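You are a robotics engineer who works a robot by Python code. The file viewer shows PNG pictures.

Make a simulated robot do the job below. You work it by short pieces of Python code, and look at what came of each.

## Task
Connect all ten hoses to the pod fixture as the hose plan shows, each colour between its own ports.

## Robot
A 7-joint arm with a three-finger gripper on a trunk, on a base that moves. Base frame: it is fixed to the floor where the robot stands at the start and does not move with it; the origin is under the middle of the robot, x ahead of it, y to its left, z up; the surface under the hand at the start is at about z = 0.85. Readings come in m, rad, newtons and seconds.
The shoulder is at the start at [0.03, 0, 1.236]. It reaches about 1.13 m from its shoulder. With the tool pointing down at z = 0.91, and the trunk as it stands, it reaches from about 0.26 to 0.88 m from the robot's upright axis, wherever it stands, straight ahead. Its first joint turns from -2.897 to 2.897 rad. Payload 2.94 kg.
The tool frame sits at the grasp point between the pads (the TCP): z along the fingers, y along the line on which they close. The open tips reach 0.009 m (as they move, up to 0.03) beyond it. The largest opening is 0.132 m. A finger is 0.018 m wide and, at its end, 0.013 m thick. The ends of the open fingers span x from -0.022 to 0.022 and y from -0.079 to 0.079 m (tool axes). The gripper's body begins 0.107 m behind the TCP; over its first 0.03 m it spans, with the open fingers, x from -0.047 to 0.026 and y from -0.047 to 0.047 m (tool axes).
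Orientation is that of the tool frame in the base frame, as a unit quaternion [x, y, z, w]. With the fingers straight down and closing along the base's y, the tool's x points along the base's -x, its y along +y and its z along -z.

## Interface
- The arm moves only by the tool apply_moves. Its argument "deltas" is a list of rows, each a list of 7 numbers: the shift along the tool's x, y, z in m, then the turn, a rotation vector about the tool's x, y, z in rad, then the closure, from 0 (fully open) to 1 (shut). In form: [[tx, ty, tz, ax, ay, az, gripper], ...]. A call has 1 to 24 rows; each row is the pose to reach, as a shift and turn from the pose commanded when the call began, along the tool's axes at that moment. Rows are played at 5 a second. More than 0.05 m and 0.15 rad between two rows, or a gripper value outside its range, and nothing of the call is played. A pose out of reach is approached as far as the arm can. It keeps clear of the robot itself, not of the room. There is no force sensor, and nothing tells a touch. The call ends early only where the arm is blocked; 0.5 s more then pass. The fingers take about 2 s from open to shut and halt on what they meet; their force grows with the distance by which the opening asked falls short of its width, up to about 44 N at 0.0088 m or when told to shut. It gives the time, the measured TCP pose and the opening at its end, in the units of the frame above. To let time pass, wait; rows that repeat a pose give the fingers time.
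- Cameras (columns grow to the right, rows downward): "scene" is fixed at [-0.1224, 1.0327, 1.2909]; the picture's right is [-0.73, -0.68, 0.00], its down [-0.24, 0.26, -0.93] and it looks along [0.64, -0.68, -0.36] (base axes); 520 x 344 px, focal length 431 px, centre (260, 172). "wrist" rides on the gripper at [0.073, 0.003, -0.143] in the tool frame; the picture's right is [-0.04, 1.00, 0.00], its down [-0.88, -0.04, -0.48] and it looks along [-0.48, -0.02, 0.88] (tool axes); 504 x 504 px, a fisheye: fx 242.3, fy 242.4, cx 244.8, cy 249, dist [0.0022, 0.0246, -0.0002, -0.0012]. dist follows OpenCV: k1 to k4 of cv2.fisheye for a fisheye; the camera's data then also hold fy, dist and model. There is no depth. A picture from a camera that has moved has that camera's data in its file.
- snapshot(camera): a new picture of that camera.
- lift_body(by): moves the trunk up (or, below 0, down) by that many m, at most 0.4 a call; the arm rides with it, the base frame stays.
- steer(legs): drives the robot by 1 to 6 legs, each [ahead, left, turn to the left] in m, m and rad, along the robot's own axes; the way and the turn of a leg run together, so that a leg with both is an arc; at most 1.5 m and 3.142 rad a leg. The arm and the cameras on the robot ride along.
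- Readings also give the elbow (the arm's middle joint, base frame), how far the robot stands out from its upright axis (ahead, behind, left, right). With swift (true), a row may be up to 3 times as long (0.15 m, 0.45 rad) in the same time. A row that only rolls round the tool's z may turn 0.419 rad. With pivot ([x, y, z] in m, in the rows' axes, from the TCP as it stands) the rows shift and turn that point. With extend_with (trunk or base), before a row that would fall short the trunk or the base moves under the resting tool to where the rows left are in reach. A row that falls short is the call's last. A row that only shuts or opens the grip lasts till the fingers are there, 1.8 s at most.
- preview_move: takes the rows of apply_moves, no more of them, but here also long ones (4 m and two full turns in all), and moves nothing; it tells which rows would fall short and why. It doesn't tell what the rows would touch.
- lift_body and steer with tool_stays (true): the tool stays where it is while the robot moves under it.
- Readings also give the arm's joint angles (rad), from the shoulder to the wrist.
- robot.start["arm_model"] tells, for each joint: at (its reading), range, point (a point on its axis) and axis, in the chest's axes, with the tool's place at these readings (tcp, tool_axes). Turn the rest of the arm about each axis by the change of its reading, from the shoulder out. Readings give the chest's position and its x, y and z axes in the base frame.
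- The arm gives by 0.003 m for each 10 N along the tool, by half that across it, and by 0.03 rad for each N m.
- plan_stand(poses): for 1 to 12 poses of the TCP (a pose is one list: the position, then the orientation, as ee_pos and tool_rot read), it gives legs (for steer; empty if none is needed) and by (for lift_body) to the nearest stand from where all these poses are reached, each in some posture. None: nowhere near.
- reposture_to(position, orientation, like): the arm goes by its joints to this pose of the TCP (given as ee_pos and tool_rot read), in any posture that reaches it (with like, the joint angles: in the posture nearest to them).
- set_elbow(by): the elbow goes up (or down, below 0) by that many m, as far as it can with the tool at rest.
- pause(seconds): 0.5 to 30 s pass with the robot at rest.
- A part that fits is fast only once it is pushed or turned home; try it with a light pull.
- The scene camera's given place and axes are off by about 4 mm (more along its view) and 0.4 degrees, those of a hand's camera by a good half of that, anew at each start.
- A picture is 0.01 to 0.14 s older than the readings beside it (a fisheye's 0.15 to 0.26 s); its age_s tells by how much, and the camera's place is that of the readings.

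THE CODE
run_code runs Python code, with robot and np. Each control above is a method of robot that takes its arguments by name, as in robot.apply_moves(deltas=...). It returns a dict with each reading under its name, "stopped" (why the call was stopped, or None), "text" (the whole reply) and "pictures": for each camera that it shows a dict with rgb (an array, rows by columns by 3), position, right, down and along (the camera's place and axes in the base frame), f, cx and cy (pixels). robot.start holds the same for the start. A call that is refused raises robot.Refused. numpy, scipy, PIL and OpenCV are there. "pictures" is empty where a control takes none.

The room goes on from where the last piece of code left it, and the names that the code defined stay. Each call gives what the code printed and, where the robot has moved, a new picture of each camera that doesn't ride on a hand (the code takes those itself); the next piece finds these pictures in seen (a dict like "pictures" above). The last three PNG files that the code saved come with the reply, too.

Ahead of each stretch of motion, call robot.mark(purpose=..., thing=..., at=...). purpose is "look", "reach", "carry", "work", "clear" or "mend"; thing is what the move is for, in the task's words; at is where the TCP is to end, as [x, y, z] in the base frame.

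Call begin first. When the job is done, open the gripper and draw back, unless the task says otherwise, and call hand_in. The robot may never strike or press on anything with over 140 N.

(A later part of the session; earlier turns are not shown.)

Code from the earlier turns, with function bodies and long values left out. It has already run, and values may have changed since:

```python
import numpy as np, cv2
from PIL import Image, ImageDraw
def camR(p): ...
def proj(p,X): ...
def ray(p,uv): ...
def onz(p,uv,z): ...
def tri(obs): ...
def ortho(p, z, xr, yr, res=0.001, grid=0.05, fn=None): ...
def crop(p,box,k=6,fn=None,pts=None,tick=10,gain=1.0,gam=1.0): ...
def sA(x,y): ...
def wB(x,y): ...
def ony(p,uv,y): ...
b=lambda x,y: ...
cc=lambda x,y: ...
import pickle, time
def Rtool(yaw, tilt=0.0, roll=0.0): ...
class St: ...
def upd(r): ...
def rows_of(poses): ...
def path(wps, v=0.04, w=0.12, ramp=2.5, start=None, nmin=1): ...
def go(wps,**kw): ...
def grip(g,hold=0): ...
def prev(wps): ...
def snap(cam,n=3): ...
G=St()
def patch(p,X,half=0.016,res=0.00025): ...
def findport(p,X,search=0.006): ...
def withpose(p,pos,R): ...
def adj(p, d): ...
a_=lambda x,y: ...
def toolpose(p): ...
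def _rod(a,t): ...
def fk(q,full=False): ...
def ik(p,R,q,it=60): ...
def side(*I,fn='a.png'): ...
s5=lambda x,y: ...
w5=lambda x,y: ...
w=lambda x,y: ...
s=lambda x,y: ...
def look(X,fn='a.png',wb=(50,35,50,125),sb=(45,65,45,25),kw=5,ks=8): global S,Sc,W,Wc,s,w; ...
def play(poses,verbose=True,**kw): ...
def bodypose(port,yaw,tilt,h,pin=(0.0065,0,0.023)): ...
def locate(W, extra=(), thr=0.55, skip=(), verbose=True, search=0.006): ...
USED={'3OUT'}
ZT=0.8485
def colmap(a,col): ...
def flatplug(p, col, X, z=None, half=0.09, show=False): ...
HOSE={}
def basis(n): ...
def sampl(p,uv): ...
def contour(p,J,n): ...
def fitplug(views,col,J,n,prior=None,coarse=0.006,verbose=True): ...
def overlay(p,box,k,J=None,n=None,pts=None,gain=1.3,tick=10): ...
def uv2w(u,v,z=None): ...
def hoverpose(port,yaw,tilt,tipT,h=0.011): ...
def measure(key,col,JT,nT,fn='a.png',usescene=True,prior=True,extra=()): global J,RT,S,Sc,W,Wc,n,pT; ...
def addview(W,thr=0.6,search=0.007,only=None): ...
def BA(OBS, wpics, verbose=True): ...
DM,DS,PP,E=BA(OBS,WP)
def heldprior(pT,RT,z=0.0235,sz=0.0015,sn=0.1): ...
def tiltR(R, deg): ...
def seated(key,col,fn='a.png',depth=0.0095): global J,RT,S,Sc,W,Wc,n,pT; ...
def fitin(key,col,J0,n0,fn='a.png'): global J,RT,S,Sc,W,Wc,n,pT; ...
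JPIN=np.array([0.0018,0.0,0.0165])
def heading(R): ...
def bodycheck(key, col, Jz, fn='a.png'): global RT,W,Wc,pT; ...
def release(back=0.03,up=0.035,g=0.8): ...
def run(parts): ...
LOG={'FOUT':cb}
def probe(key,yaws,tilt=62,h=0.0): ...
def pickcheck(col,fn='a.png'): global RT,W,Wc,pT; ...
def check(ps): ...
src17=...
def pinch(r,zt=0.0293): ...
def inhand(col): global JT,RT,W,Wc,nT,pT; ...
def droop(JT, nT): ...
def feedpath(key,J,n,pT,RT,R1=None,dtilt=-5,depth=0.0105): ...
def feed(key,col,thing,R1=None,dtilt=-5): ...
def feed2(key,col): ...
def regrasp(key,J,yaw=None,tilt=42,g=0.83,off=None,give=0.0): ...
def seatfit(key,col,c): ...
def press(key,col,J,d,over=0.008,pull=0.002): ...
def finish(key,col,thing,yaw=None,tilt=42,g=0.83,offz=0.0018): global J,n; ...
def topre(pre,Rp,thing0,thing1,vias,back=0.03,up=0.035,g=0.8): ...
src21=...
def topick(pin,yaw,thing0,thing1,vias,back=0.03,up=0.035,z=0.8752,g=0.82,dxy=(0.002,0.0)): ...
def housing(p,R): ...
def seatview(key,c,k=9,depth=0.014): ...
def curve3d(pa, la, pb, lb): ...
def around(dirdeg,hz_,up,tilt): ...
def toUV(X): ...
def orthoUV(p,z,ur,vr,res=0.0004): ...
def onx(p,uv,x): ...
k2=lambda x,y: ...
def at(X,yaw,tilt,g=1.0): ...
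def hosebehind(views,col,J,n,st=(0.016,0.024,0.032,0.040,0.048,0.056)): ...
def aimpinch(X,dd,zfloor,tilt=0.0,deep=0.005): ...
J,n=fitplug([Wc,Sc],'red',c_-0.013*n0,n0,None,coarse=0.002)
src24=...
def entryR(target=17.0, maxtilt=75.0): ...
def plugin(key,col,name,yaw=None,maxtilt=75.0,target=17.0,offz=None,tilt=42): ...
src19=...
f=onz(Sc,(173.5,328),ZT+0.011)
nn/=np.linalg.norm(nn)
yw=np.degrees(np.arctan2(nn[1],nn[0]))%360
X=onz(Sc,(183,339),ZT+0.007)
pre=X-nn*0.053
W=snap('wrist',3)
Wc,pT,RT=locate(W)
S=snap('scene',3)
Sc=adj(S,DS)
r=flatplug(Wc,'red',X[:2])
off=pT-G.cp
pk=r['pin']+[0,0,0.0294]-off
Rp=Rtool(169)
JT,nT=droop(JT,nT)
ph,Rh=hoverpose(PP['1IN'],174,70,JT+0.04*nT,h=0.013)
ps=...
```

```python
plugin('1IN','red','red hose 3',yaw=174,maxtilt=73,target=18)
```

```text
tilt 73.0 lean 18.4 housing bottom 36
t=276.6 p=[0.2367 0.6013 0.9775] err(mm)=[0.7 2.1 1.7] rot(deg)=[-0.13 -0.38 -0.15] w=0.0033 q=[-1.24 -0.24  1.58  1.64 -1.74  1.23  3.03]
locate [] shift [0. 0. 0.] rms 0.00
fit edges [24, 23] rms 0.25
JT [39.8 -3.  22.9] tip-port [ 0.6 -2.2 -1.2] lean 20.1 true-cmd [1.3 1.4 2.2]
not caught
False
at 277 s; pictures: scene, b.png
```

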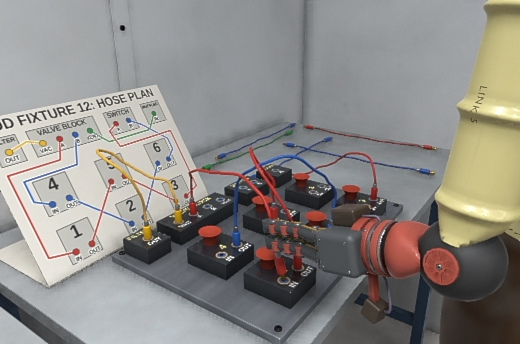

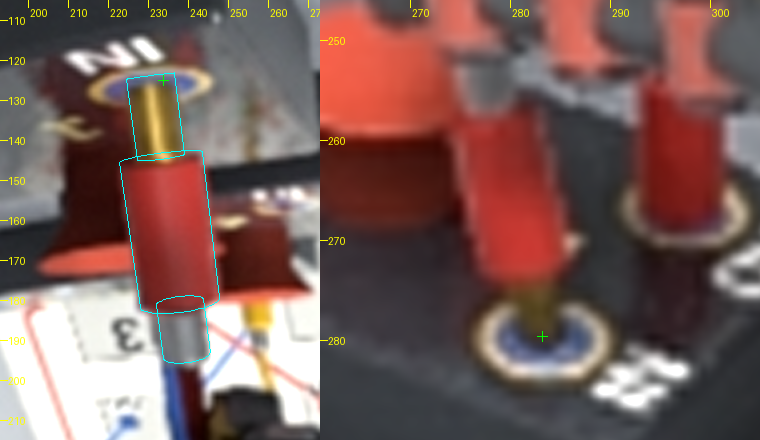

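```python
src25 = r'''
def findring(p,X,wide=0.0058,near=0.0045,search=0.004):
    # a port ring with the plug standing in it: the strip the plug hides is left out
    res=0.00025; im,Q=patch(p,np.asarray(X,float),0.012+search,res); b=(im[...,2]-im[...,0]).astype(np.float32)
    n=48; a=np.arange(-n,n+1)*res; dx,dy=np.meshgrid(-a,-a,indexing='ij'); r=np.hypot(dx,dy)
    h=(p['position']-X)[:2]; h/=np.linalg.norm(h); al=dx*h[0]+dy*h[1]; la=-dx*h[1]+dy*h[0]
    M=((r<0.0118)&~((abs(la)<wide)&(al<near))&~((al<-0.003)&(abs(la)<0.009))).astype(np.float32)
    T=(np.exp(-((r-0.0058)/0.0018)**2)-np.exp(-((r-0.009)/0.0014)**2)*0.9).astype(np.float32)
    c=np.nan_to_num(cv2.matchTemplate(b,T,cv2.TM_CCOEFF_NORMED,mask=M),nan=0,posinf=0,neginf=0)
    i,j=np.unravel_index(c.argmax(),c.shape); sc=c[i,j] if 0<i<c.shape[0]-1 and 0<j<c.shape[1]-1 else 0
    return proj(p,Q[i+n,j+n]),float(sc)
_locate=locate if 'own' not in locate.__code__.co_varnames else _locate
def locate(W,extra=(),thr=0.55,skip=(),verbose=True,search=0.006,own=True):
    ex=list(extra)
    for k in skip:
        if own:
            uv,sc=findring(adj(W,DM),PP[k],search=0.005)
            if sc>0.6: ex.append((k,uv))
    return _locate(W,ex,thr,skip,verbose,search)
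'''
open('h25.py','w').write(src25); exec(src25)
print(findring(adj(W,DM),PP['1IN'],search=0.005))
for k,c in LOG.items(): print(k,findring(c[0],PP[k]),proj(c[0],PP[k]).round(1))
fitin('1IN','red',J,n); print(-(J+0.04*n-PP['1IN'])[2]+0.0003-0.004*np.hypot(n[0],n[1]))
```

```text
(array([230.32805869, 126.46669943]), 0.8400907516479492)
FOUT (array([236.38345236, 203.94142708]), 0.0) [241.9 204.1]
2IN (array([242.61157239, 202.16371846]), 0.8909982442855835) [242.8 202.3]
4OUT (array([241.45370337, 204.84550321]), 0.8702030777931213) [242.1 204.9]
5IN (array([243.50068677, 202.59470743]), 0.27662190794944763) [243.8 202.9]
1OUT (array([242.67879667, 202.643812  ]), 0.22254611551761627) [243.1 202.9]
VA (array([243.47652579, 201.79831774]), 0.453809529542923) [243.9 202.6]
locate ['1IN'] shift [ 0.1  2.2 -0.7] rms 0.07
fit edges [24, 25] rms 0.18
JT [40.  -2.6 19.3] tip-port [-0.5 -0.2 -1.7] lean 16.7 true-cmd [1.5 3.7 1.5]
0.0008933740063460519
at 277 s; pictures: a.png
```

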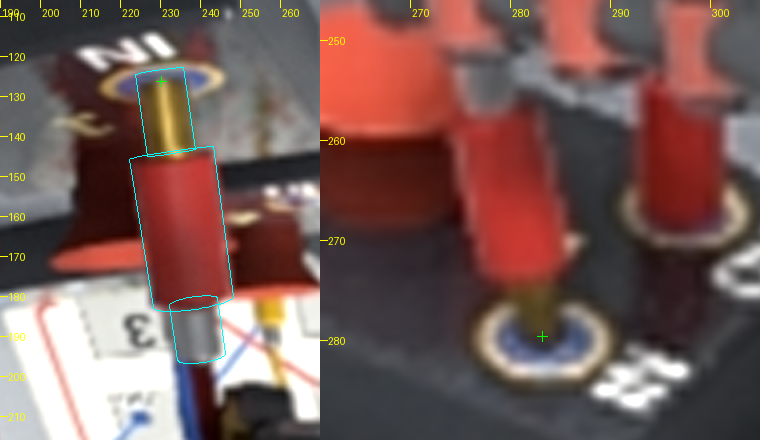

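```python
src26 = r'''
def feed2(key,col,dtilt=-6,depth=0.0092):
    port=PP[key]; tip=J+0.04*n; d0=port[2]-tip[2]; g0=np.arccos(-n[2]); h=n*[1,1,0]; h/=np.linalg.norm(h)+1e-9
    ax=lambda g:-h*np.sin(g)+np.array([0,0,np.cos(g)]); F=J-0.0105*n; FT=G.cR.T@(F-pT); wps=[]
    for fr,t in ((0.62,0.15),(0.32,0.38),(0.12,0.68),(0.05,1.0)):
        d=d0+(depth-d0)*t; R=tiltR(G.cR,dtilt*(1-fr)); wps.append((G.cp+(port+(0.0505-d)*ax(g0*fr)-F)+(G.cR-R)@FT,R,1.0))
    ps=path(wps,v=0.006,w=0.05,ramp=1.0)
    if not check(ps): return False
    play(ps); fitin(key,col,PP[key]+[0,0,0.033],[0,0,-1],smax=0.029)
    e=(J+0.04*n-PP[key]); return bool(e[2]<-0.0042 and np.hypot(e[0],e[1])<0.002)
'''
open('h26.py','w').write(src26); exec(src26)
ok=feed2('1IN','red',dtilt=-9); print(ok)
if ok:
    Image.open('a.png').save('b.png'); finish('1IN','red','red hose 3 plug in 1IN',yaw=174,offz=0.0016)
```

```text
t=278.1 p=[0.2276 0.6015 0.972 ] err(mm)=[-0.1  3.3  0.5] rot(deg)=[-0.09  0.08 -0.11] w=0.0033 q=[-1.21 -0.31  1.52  1.73 -1.73  1.07  2.98]
locate ['1IN', '2OUT'] shift [-1.6  0.6 -0.3] rms 0.16
fit edges [30, 27] rms 0.26
JT [38.3 -2.4 19.5] tip-port [ 0.2 -1.5 -6.3] lean 6.8 true-cmd [0.5 3.9 1.7]
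True
t=280.7 p=[0.2238 0.6024 0.9422] err(mm)=[1.4 3.8 0.2] rot(deg)=[-0.09 -0.02 -0.17] w=0.0225 q=[-1.03 -0.35  1.36  1.82 -1.65  0.65  2.68]
locate ['1IN', '2OUT'] shift [-0.6  1.3 -0.4] rms 0.13
fit edges [25] rms 0.23
depth 1.9 JT [-0.8  0.1 14.1] true-cmd [0.7 3.8 2.7]
look first
at 281 s; pictures: scene, b.png, a.png
```

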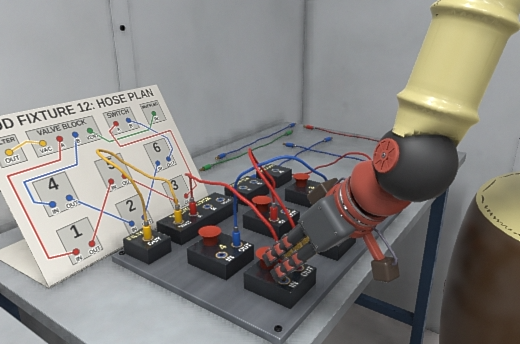

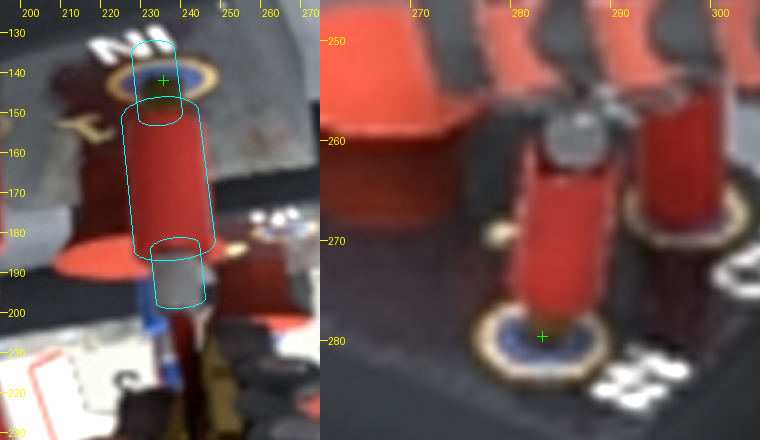

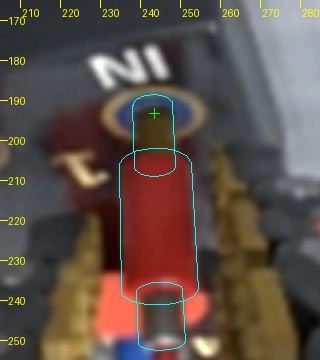

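```python
port=PP['1IN']; S=snap('scene',5); Sc=adj(S,DS); W=snap('wrist',5); Wc,pT,RT=locate(W,skip=('1IN',))
pr=lambda J,n: np.r_[(J+n*(port[2]-J[2])/n[2]-port)[:2]/0.0005,n[:2]/0.3]
J1,n1=fitplug([Wc,Sc],'red',J,n,pr,coarse=0,smax=0.033); print((RT.T@(J1-pT)*1000).round(1),n1.round(3),((J1+0.04*n1-port)*1000).round(1))
us=proj(Sc,port); bx=(us[0]-18,us[1]-30,us[0]+14,us[1]+8)
side(overlay(Wc,(220,180,270,262),7,None,n1,gain=1.8),overlay(Sc,bx,15,None,n1,gain=1.5),overlay(Sc,bx,15,J1,n1,gain=1.5))
```

```text
locate ['1IN', '2OUT'] shift [-0.6  1.3 -0.4] rms 0.12
fit edges [25, 10] rms 0.20
[-0.5  0.1 13.8] [-0.001 -0.002 -1.   ] [ 0.1 -0.2 -1.9]
at 281 s; pictures: a.png
```

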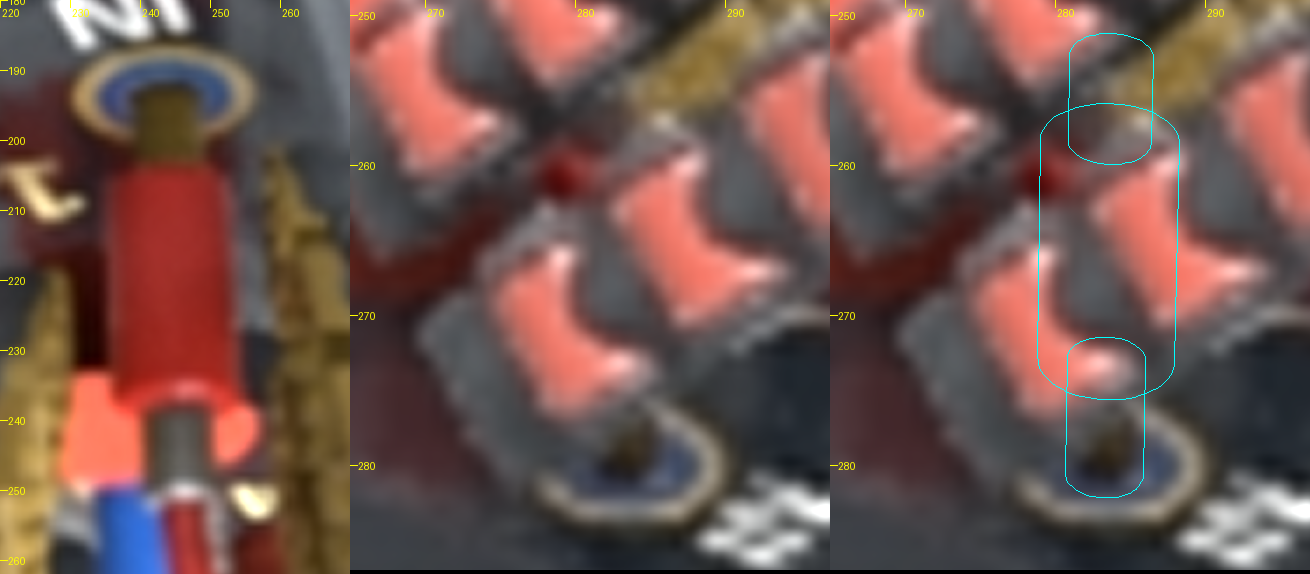

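```python
h=-RT[:,2]*[1,1,0]; h/=np.linalg.norm(h); g=np.radians(6)
Jl=port+0.0372*(np.array([0,0,np.cos(g)])-h*np.sin(g)); off=pT-G.cp
R=G.cR; p=G.cp+(Jl-(pT+RT@JPIN)); R2=tiltR(R,5.5); p2=port+[0,0,0.0372]-R2@JPIN-off+(R2-RT@R.T@R2)@JPIN
robot.mark(purpose='work',thing='red hose 3 plug in 1IN',at=list(p2+[0,0,-0.011]))
play([(p,R,0.88),(p,R,1.0),(p,R,1.0),(p,R,1.0),((p+p2)/2+[0,0,-0.0005],tiltR(R,2.75),1.0),(p2+[0,0,-0.0015],R2,1.0),(p2+[0,0,-0.005],R2,1.0),(p2+[0,0,-0.007],R2,1.0),(p2+[0,0,-0.007],R2,1.0)])
J,n,d,I=bodycheck('1IN','red',port[2]+0.032); side(I)
```

```text
t=283.6 p=[0.2212 0.6017 0.9383] err(mm)=[0.3 2.8 1.6] rot(deg)=[-0.01 -0.34 -0.01] w=0.0136 q=[-1.1  -0.35  1.45  1.77 -1.68  0.77  2.78]
locate ['1IN', '2OUT'] shift [-1.4  1.2  0.3] rms 0.19
fit edges [27] rms 0.28
depth 7.3 JT [ 0.5  0.1 16.6] true-cmd [-0.3  4.4  4.2]
at 284 s; pictures: scene, a.png
```

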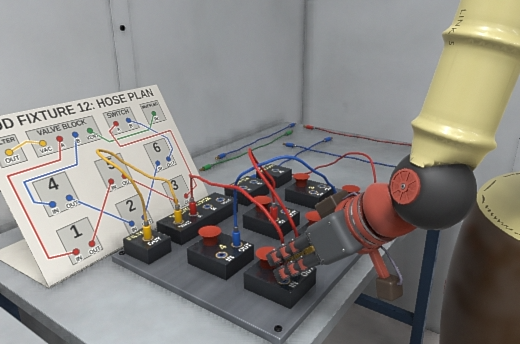

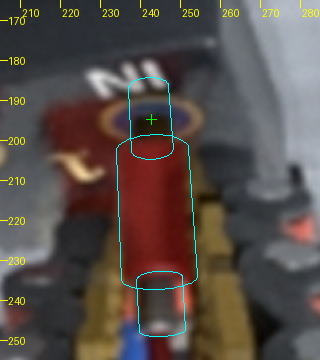

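```python
src27 = r'''
def press2(key,col,d,offz,over=0.007,pull=0.002):
    R=G.cR; z0=pT[2]; g0=pT[2]-G.cp[2]-offz; q=path([(G.cp+[0,0,-(0.0135-d)-over+g0],R,1.0)],v=0.0045,ramp=1.0); play(q+q[-1:])
    Wb=snap('wrist',2); ca=locate(Wb,skip=(key,),verbose=False); give=ca[1][2]-G.cp[2]-offz
    c=G.cp+[0,0,max(give,0)+pull]; play([(G.cp+[0,0,max(give,0)*0.8],R,1.0),(c,R,1.0),(c,R,1.0)])
    Wd=snap('wrist',2); cb=locate(Wd,skip=(key,),verbose=False); LOG[key]=cb; USED.add(key)
    print('travel %.1f, give on push %.1f, rise on pull %.2f, give on pull %.1f, depth %.1f'%((z0-ca[1][2])*1000,give*1000,(cb[1]-ca[1])[2]*1000,(cb[1][2]-c[2]-offz)*1000,seatfit(key,col,cb)))
    side(crop(Wb,(215,180,275,250),5,gain=1.6),crop(Wd,(215,180,275,250),5,gain=1.6))
'''
open('h27.py','w').write(src27); exec(src27)
press2('1IN','red',d,0.0025)
```

```text
t=284.7 p=[0.2204 0.6025 0.932 ] err(mm)=[-0.5  3.6  6.8] rot(deg)=[ 0.06 -0.86 -0.22] w=0.0136 q=[-1.1  -0.34  1.48  1.74 -1.69  0.78  2.8 ]
t=285.4 p=[0.2213 0.6025 0.9328] err(mm)=[ 0.4  3.6 -0.7] rot(deg)=[-0.09  0.02 -0.05] w=0.0136 q=[-1.09 -0.35  1.47  1.76 -1.69  0.76  2.78]
travel 7.0, give on push 6.2, rise on pull 0.17, give on pull -1.8, depth 13.5
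at 285 s; pictures: scene, a.png
```

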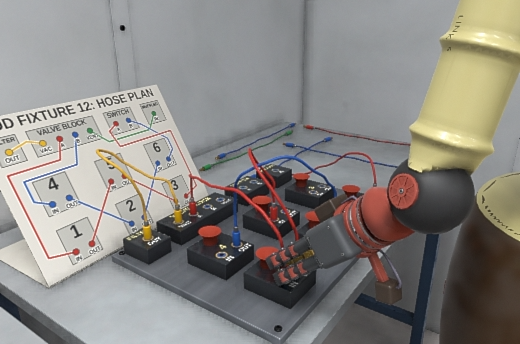

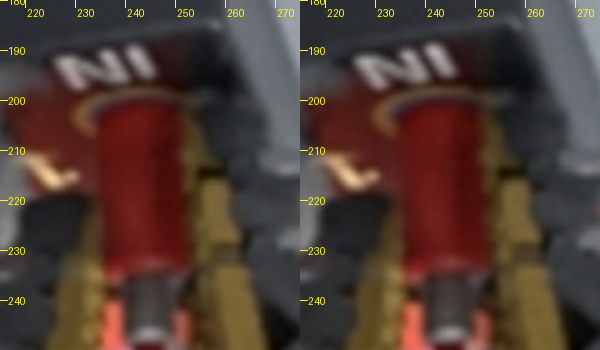

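```python
src26=src26.replace("((0.62,0.15),(0.32,0.38),(0.12,0.68),(0.05,1.0))","((0.62,0.15),(0.3,0.38),(0.08,0.68),(0.0,1.0))").replace("ax(g0*fr)-F","ax(0.065+(g0-0.065)*fr)-F"); open('h26.py','w').write(src26); exec(src26)
hz=HOSE['b2']
if topick(hz['pin'],187,'red hose 3','blue hose 2',[(np.array([0.20,0.60,1.10]),Rtool(174,26)),(np.array([0.26,0.45,1.17]),Rtool(178,6)),(np.array([0.345,0.05,1.08]),Rtool(186,0))],back=0.025,z=0.8745,dxy=(0.003,0.001)):
    r=pickcheck('blue')
```

```text
6 21
t=287.9 p=[0.2    0.604  1.1032] err(mm)=[-0.6  2.9  1.7] rot(deg)=[-0.02  0.07 -0.01] w=0.0256 q=[-0.92 -0.32  0.62  2.2  -0.81  0.54  1.71]
t=292.5 p=[ 0.3637 -0.0941  0.8791] err(mm)=[-0.8 -2.7  3.1] rot(deg)=[-0.11 -0.01  0.11] w=0.0236 q=[ 0.77  0.76  0.37  1.38  0.    0.62 -0.89]
pin in hand [ 4.3  1.9 30.9] body [57.3  0.8 23.9] yaw -174.0 true-cmd [-1.1 -3.   4.9]
at 293 s; pictures: scene, a.png
```

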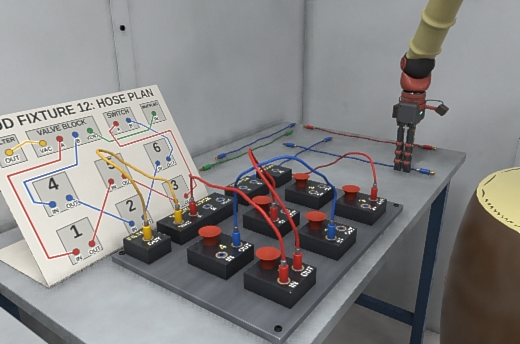

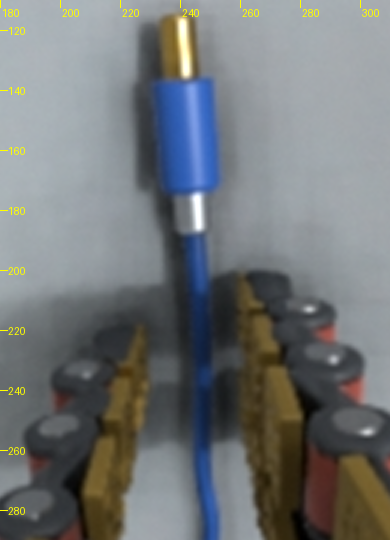

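```python
src17=src17.replace("d=r['pin']-(pT+RT@[0,0,zt]); p=G.cp+d","d=r['pin']-(pT+RT@[0,0,zt]); p=G.cp+d; p[2]=max(p[2],pT[2]-0.0033)"); open('h17.py','w').write(src17); exec(src17)
src21=src21.replace("z=0.8752","z=0.8768"); open('h21.py','w').write(src21); exec(src21)
if pinch(r):
    inhand('blue'); JT,nT=droop(JT,nT); c0=G.cp.copy(); L=uv2w(-510,140)
    p1=path([(c0+[0.004,0,0.05],Rtool(187,3),1),([0.45,-0.05,1.12],Rtool(203,26),1),([0.50,0.05,1.33],Rtool(238,50),1)],v=0.042,ramp=3.5)
    p2=path([([0.44,0.29,1.455],Rtool(258,52),1),([L[0],L[1]-0.085,1.455],Rtool(270,52),1)],v=0.043,ramp=5.7,start=p1[-1])
    print(len(p1),len(p2),L)
    if check(p1+p2):
        robot.mark(purpose='carry',thing='blue hose 2',at=list(PP['VB']+[0,0,0.09])); play(p1); play(p2)
        ims=[]
        for i in range(3):
            s1=robot.snapshot(camera='scene')['pictures']['scene']; ims.append(crop(s1,(0,0,300,250),1.3,tick=50)); time.sleep(0.15)
        side(*ims); inhand('blue')
```

```text
t=294.4 p=[ 0.3593 -0.0906  0.8782] err(mm)=[-0.7 -0.6  0.6] rot(deg)=[-0.11 -0.01  0.11] w=0.0031 q=[ 0.77  0.74  0.38  1.4   0.    0.61 -0.89]
in hand [40.8 -2.6 23.6] [ 0.992 -0.123  0.029]
17 22 [0.3515469  0.76435024 0.89520051]
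t=298.2 p=[0.4985 0.0523 1.3336] err(mm)=[-2.1  1.2  2.1] rot(deg)=[-0.01 -0.03 -0.19] w=0.0031 q=[ 0.77  0.5   0.18  1.18  0.85  1.54 -1.92]
t=303.9 p=[0.3514 0.6834 1.4571] err(mm)=[-0.7  2.9  0.6] rot(deg)=[-0.28 -0.04 -0.11] w=0.0031 q=[-0.23 -0.08  0.24  1.64  0.94  1.25 -1.61]
in hand [40.5 -4.6 23.5] [ 0.993 -0.118  0.025]
at 306 s; pictures: scene, a.png
```

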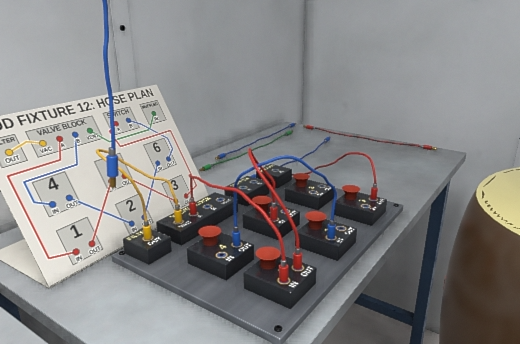

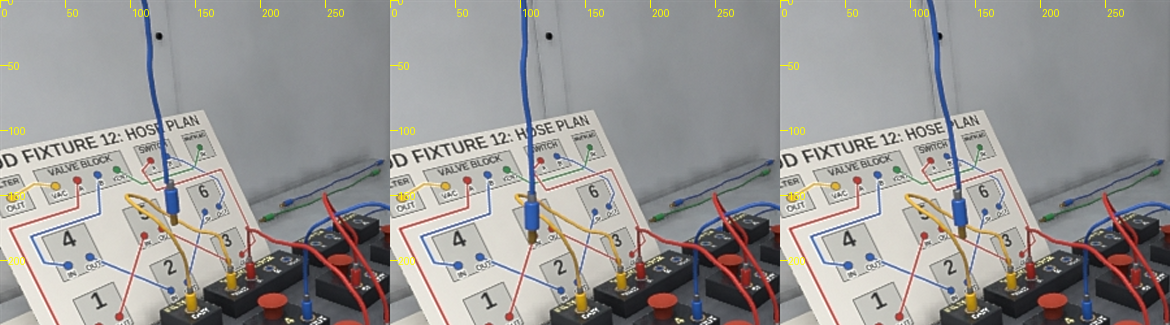

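```python
nT[2]=0.0; OFF=np.array([0.0007,-0.0005,0.0005])
ph,Rh=hoverpose(PP['VB'],258,72,JT+0.04*nT,h=0.013)
p3=path([([L[0],L[1]-0.085,1.27],Rtool(270,52),1),([L[0]+0.002,L[1]-0.088,1.195],Rtool(270,54),1),([0.44,0.585,1.135],Rtool(266,61),1),(ph+[-0.015,0.005,0.055],Rtool(260,70),1),(ph,Rh,1)],v=0.04,ramp=3)
print(len(p3))
if G.w>0.002 and check(p3):
    play(p3+p3[-1:]); measure('VB','blue',JT,nT)
```

```text
18
t=313.5 p=[0.5091 0.5171 0.9958] err(mm)=[0.1 1.3 3. ] rot(deg)=[-0.28 -0.02 -0.08] w=0.0031 q=[ 0.17  0.6   0.72  1.38  1.47  1.26 -2.68]
locate ['VENT'] shift [-0.4 -1.2 -2.6] rms 0.07
fit edges [46, 40] rms 0.39
JT [40.2 -3.6 20.1] nT [ 0.99  -0.133 -0.04 ] tip-port [-1.  -4.1 16.8] lean 22.1 true-cmd [1.1 0.5 2.3]
at 314 s; pictures: scene, a.png
```

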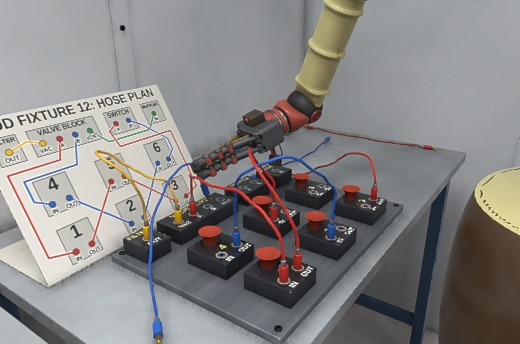

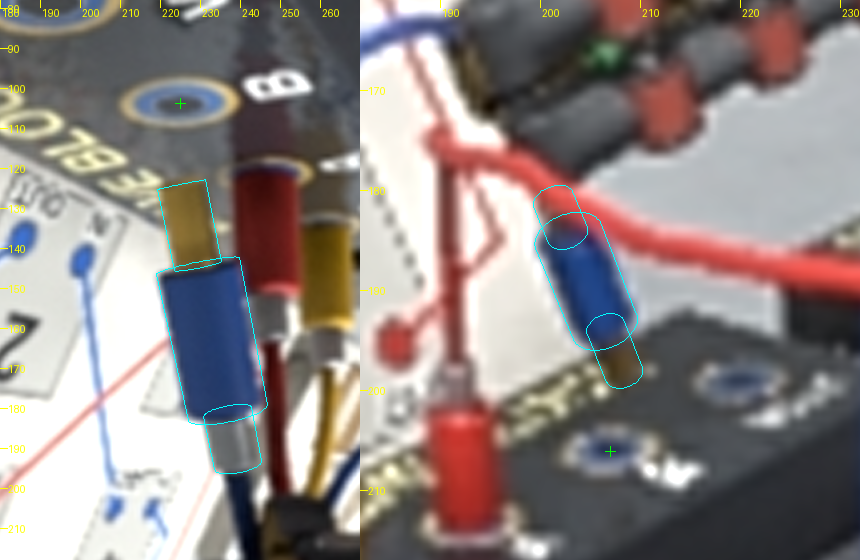

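```python
src24=src24.replace("ok=feed(key,col,'%s into %s'%(name,key),R1=R1,dtilt=-min(9,max(3,t-60))); print(ok)","G.dt=-min(9,max(3,t-60)); ok=feed(key,col,'%s into %s'%(name,key),R1=R1,dtilt=G.dt); print(ok)"); open('h24.py','w').write(src24); exec(src24)
src28 = r'''
def feed(key,col,thing,R1=None,dtilt=-5):
    fa,fb,n1=feedpath(key,J,n,pT,RT,R1,dtilt=dtilt); G.fb=fb
    if not check(fa+fb): return False
    robot.mark(purpose='work',thing=thing,at=[float(x) for x in fb[-1][0]])
    play(fa); fitin(key,col,PP[key]-0.037*n1,n1,fn='b.png')
    e=(J+0.04*n-PP[key])
    if np.hypot(e[0],e[1])>0.003 or -e[2]+0.0003-0.004*np.hypot(n[0],n[1])<0.0002: print('not caught'); return False
    return feed2(key,col,dtilt=dtilt)
'''
open('h28.py','w').write(src28); exec(src28)
plugin('VB','blue','blue hose 2',yaw=254)
```

```text
tilt 75.0 lean 17.8 housing bottom 28
t=315.5 p=[0.5165 0.5153 0.976 ] err(mm)=[-1.   1.9  2.1] rot(deg)=[ 0.04 -0.22 -0.44] w=0.0031 q=[ 0.17  0.68  0.71  1.32  1.49  1.3  -2.6 ]
locate ['VB', 'VENT'] shift [ 0.5 -0.   0.1] rms 0.18
fit edges [36, 29] rms 0.46
JT [39.6 -4.  20.1] tip-port [-0.7 -0.1 -2.1] lean 17.5 true-cmd [1.2 1.1 2.6]
t=317.1 p=[0.5153 0.5072 0.9721] err(mm)=[-1.5  0.7  1.6] rot(deg)=[0.04 0.24 0.16] w=0.0031 q=[ 0.16  0.63  0.69  1.35  1.39  1.18 -2.51]
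locate ['VB', 'VENT', 'SA'] shift [-0.4 -0.4  0.7] rms 0.39
fit edges [31, 30] rms 0.43
JT [36.1 -3.7 19.1] tip-port [-0.2  0.9 -4.3] lean 5.3 true-cmd [ 0.4 -0.2  2.8]
True
t=319.8 p=[0.5143 0.5041 0.9459] err(mm)=[-0.9  2.2  2.8] rot(deg)=[-0.08 -0.2  -0.02] w=0.0222 q=[ 0.05  0.5   0.67  1.45  1.23  0.76 -2.38]
locate ['VB', 'VENT', 'SA'] shift [-1.4 -0.4  0.6] rms 0.08
fit edges [29] rms 0.42
depth 5.4 JT [ 1.9  0.5 19.2] true-cmd [0.4 1.1 3.8]
t=322.2 p=[0.5141 0.5019 0.9328] err(mm)=[-0.7  2.4  7.9] rot(deg)=[ 0.77 -0.2   0.12] w=0.0143 q=[ 0.06  0.53  0.68  1.42  1.24  0.78 -2.4 ]
t=322.9 p=[0.5141 0.5021 0.9329] err(mm)=[-0.7  2.6 -0.7] rot(deg)=[ 0.09 -0.07  0.04] w=0.0143 q=[ 0.06  0.51  0.68  1.44  1.24  0.77 -2.4 ]
travel 9.4, give on push 6.7, rise on pull -1.03, give on pull -3.0, depth 14.4
at 323 s; pictures: scene, b.png, a.png
```

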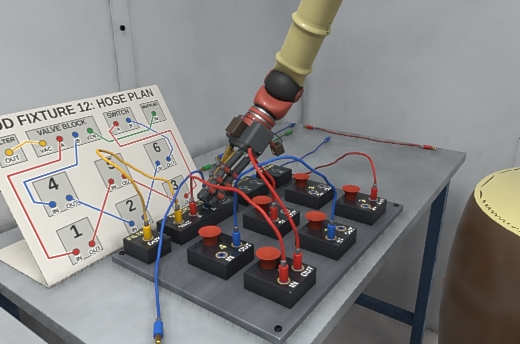

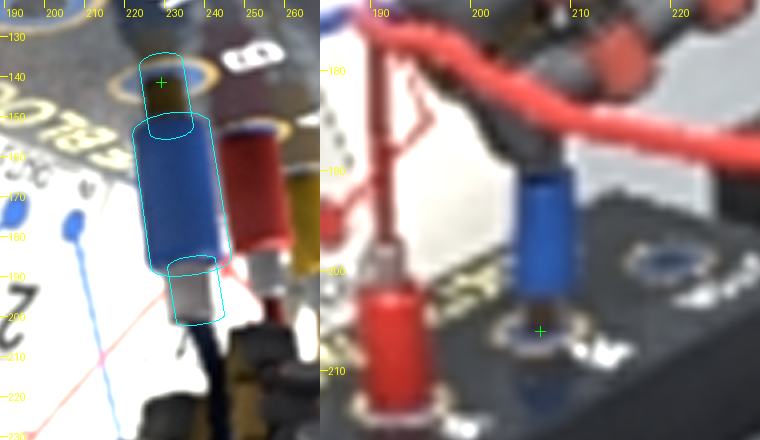

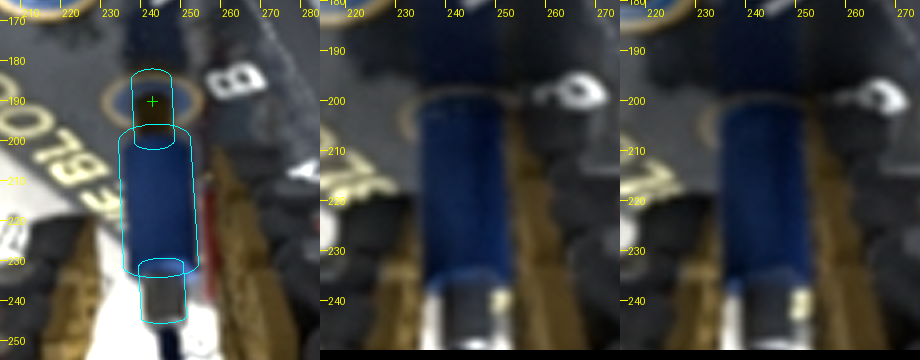

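```python
import inspect, glob, os
import re
srcs={}
for f in sorted(glob.glob('h*.py'),key=lambda s:(int(re.findall(r'\d+',s)[0]),s)):
    t=open(f).read()
    import ast
    try: tree=ast.parse(t)
    except Exception as e: print(f,e); continue
    for n in tree.body:
        if isinstance(n,ast.FunctionDef):
            srcs[n.name]=(f,ast.get_source_segment(t,n))
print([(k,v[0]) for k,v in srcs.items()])
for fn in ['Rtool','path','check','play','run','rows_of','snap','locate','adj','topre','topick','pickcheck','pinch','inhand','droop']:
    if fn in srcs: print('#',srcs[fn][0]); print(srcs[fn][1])
```

```text
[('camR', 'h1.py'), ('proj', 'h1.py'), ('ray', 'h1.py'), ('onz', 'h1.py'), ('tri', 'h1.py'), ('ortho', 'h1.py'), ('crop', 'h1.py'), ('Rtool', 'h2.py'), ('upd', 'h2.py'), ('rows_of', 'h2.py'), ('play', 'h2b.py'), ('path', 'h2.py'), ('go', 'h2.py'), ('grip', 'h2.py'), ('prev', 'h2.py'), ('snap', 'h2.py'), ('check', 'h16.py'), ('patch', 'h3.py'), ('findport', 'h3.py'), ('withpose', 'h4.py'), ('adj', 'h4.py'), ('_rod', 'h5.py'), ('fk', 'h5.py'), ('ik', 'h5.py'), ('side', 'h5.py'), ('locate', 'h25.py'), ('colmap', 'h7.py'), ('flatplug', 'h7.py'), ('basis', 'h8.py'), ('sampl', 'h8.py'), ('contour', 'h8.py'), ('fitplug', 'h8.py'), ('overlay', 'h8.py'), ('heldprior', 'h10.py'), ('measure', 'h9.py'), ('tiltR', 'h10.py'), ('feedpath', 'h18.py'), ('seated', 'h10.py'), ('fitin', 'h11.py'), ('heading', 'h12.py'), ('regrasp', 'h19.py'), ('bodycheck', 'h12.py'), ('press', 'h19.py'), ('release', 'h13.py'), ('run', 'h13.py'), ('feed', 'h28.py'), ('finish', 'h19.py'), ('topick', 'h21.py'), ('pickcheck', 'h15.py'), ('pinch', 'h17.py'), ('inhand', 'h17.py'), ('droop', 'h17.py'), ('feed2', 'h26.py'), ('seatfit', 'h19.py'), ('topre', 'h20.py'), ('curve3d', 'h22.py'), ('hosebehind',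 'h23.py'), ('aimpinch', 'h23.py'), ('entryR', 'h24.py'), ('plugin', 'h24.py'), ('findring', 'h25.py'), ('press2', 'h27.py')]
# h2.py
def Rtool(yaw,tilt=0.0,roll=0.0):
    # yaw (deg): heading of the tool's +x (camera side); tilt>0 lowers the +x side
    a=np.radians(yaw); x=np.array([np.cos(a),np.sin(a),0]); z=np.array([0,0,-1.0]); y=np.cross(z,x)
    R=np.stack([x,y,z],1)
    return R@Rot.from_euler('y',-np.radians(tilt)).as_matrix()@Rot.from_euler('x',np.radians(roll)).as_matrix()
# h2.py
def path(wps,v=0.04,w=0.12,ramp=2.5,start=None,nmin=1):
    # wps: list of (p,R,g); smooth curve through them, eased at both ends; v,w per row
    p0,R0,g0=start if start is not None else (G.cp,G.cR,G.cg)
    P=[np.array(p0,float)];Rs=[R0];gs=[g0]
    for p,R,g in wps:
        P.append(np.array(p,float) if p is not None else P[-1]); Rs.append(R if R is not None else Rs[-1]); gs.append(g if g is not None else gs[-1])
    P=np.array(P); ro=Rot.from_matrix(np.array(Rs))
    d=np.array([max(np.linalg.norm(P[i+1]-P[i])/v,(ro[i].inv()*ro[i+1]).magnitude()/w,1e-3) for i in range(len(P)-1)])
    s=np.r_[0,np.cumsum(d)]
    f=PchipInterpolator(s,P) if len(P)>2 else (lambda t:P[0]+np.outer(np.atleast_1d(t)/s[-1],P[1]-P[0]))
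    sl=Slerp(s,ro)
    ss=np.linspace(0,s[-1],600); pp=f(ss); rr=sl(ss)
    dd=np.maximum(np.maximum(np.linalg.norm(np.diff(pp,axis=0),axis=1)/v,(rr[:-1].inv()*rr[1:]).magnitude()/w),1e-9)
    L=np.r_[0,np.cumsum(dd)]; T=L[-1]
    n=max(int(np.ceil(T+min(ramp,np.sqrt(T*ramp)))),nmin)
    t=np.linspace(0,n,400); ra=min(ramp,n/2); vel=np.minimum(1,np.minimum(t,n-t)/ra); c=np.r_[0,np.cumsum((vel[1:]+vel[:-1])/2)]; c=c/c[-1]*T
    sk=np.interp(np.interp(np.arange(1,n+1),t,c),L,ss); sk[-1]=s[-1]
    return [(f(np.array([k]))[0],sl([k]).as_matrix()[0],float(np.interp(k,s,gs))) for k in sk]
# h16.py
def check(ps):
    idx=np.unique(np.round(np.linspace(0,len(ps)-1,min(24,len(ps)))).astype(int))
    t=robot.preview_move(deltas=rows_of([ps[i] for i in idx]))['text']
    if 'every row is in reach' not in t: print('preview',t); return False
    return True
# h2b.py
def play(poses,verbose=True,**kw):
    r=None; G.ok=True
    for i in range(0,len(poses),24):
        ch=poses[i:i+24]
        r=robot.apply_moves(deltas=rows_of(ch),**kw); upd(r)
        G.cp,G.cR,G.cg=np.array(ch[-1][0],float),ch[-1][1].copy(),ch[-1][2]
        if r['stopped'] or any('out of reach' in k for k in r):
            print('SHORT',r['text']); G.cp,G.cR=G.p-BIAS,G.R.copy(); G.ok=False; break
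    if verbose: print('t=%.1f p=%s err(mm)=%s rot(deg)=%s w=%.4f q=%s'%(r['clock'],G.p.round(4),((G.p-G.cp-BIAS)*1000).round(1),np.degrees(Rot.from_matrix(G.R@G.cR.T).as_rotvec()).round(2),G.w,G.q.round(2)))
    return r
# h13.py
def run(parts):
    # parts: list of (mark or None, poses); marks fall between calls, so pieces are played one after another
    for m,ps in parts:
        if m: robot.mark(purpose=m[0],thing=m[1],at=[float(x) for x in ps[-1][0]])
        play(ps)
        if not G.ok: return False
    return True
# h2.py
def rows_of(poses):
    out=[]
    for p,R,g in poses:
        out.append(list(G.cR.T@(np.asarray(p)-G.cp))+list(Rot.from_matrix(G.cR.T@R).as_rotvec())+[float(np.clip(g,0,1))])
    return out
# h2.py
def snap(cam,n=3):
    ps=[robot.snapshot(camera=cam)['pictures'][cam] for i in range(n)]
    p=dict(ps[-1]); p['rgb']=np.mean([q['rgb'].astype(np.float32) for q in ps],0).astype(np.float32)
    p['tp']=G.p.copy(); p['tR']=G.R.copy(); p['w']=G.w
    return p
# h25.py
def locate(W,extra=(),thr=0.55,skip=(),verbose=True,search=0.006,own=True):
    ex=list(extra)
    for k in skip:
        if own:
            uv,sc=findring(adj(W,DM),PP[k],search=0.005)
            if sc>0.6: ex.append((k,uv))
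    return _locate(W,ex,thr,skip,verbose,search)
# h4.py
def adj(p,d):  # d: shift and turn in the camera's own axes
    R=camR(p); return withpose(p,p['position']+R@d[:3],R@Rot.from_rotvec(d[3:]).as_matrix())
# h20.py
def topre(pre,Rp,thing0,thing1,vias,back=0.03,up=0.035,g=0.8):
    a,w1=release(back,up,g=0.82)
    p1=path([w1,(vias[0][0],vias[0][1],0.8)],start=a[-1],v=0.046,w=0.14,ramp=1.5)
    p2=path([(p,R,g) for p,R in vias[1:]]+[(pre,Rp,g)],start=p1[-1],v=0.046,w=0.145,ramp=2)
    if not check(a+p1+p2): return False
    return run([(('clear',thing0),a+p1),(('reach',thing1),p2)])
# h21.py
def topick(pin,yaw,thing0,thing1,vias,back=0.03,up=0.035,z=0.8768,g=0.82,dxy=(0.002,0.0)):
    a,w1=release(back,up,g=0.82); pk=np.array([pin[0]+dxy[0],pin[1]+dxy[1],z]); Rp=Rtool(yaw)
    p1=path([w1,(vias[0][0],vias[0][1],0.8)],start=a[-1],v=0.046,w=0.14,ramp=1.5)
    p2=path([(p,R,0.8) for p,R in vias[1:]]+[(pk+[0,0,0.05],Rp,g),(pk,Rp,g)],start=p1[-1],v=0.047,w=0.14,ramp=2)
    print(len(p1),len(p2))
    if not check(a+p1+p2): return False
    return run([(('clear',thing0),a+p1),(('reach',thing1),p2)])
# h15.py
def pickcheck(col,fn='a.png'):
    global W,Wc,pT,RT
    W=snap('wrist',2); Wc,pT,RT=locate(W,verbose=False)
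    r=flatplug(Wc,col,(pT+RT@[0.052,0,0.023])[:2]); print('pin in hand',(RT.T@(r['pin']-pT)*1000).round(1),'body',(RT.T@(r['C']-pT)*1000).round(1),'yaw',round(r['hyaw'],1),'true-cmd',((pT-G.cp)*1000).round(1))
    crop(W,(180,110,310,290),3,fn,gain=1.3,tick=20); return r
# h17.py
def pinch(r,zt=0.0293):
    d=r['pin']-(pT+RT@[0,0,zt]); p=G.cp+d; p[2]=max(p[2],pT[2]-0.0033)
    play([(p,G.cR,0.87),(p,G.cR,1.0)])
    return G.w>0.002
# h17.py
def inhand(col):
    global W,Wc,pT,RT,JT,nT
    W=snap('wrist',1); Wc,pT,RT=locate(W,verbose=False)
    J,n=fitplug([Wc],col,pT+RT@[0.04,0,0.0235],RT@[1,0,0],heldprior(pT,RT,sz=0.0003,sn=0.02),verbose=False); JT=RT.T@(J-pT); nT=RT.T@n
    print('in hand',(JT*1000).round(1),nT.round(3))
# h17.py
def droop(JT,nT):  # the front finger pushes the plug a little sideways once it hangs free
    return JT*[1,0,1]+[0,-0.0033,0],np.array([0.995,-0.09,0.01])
at 323 s; pictures: none, as the robot has not moved
```

```python
from PIL import Image
S=snap('scene',4); W=snap('wrist',2)
Image.fromarray(np.clip(S['rgb'],0,255).astype(np.uint8)).resize((1560,1032),Image.BICUBIC).save('a.png')
Image.fromarray(np.clip(W['rgb']*1.2,0,255).astype(np.uint8)).resize((1008,1008),Image.BICUBIC).save('b.png')
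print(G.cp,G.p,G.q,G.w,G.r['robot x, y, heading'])
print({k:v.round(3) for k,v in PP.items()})
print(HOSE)
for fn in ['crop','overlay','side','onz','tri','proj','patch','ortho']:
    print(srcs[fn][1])
```

```text
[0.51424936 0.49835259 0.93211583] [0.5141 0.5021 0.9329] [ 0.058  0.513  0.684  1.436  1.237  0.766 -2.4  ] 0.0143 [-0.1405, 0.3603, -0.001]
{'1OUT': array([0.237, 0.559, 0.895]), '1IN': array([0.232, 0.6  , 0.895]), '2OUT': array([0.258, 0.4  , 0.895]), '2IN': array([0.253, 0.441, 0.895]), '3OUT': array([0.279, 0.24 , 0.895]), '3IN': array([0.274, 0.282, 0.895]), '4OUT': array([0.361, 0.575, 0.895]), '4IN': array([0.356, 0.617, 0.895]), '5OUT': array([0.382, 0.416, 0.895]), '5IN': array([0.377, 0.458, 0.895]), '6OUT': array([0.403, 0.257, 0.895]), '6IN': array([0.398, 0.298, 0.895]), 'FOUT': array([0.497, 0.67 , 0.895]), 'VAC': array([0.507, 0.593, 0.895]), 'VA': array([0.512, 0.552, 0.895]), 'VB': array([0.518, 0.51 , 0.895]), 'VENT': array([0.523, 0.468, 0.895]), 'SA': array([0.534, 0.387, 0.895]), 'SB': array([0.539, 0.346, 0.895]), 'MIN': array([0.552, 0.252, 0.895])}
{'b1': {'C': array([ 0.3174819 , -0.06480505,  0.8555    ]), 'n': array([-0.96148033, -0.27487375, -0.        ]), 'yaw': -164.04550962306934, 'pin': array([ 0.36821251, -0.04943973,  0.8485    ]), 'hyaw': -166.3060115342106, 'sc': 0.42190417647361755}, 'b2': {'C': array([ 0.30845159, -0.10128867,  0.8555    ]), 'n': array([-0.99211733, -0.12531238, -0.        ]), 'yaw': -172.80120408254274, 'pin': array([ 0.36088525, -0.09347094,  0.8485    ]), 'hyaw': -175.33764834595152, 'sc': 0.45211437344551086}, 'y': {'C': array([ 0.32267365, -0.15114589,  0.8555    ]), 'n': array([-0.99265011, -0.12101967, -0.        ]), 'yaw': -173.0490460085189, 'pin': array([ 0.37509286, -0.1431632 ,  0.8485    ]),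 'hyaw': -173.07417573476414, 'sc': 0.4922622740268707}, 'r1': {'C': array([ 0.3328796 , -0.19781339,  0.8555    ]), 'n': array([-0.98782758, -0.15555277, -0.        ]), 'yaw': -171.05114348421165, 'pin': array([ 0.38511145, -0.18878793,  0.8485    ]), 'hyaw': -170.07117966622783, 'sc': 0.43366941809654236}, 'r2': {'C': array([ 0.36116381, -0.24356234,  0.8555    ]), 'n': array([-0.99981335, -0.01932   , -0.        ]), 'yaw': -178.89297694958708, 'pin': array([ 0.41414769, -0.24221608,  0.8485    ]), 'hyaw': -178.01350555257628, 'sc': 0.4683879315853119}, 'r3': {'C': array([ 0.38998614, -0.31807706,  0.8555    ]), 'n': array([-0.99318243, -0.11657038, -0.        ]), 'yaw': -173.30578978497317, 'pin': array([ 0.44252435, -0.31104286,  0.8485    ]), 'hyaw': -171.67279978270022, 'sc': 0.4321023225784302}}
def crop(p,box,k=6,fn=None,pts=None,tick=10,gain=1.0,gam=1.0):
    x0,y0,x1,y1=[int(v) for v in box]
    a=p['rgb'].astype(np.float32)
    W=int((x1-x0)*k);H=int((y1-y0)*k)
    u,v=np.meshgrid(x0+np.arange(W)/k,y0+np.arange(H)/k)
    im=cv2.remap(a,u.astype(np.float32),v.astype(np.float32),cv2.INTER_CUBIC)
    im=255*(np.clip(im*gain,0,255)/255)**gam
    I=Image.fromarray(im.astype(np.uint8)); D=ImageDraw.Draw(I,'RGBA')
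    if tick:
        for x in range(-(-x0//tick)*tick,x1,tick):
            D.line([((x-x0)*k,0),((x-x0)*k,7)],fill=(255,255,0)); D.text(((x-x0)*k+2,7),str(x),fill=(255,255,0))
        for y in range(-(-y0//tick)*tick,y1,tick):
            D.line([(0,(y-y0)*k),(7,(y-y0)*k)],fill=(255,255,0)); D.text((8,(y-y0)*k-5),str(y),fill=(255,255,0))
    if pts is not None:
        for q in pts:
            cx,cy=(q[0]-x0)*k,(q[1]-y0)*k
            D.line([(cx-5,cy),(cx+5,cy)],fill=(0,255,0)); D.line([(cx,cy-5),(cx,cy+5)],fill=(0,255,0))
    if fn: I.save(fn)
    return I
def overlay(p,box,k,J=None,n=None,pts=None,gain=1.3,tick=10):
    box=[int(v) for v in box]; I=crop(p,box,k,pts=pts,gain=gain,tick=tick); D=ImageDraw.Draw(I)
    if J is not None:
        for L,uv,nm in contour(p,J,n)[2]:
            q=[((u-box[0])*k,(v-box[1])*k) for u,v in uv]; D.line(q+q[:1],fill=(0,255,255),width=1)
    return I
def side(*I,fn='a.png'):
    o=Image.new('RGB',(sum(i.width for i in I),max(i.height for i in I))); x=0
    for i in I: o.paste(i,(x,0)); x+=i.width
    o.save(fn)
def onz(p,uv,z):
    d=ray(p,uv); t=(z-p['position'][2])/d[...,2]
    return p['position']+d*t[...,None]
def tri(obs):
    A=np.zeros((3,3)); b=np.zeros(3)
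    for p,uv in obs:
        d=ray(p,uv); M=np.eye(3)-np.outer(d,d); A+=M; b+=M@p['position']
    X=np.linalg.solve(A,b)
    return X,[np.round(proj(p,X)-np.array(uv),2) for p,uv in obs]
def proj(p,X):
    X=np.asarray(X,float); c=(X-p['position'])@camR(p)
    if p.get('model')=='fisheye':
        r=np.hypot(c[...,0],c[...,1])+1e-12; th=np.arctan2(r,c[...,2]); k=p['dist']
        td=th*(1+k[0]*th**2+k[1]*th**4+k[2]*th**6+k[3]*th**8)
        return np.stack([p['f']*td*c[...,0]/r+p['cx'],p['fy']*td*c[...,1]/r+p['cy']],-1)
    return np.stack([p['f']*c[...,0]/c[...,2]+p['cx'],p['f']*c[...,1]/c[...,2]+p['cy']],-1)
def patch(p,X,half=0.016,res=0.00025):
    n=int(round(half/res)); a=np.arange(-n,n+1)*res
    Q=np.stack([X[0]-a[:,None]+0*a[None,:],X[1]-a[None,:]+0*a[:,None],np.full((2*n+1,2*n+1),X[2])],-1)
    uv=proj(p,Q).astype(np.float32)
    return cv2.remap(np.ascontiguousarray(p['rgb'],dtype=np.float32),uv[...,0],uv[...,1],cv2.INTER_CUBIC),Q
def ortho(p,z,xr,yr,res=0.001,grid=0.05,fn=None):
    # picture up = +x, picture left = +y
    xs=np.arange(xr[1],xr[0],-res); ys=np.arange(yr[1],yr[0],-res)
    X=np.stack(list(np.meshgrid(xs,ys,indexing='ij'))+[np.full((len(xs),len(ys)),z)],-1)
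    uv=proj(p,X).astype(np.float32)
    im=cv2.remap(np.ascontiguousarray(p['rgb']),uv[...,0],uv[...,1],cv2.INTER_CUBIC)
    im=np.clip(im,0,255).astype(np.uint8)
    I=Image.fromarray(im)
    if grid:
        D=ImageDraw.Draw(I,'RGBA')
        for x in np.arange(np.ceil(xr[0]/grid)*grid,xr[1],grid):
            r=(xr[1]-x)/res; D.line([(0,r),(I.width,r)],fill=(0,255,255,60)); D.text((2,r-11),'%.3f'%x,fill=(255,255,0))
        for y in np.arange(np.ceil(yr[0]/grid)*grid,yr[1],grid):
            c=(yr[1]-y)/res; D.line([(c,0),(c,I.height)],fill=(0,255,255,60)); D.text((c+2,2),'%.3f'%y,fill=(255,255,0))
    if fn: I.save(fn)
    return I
at 323 s; pictures: a.png, b.png
```

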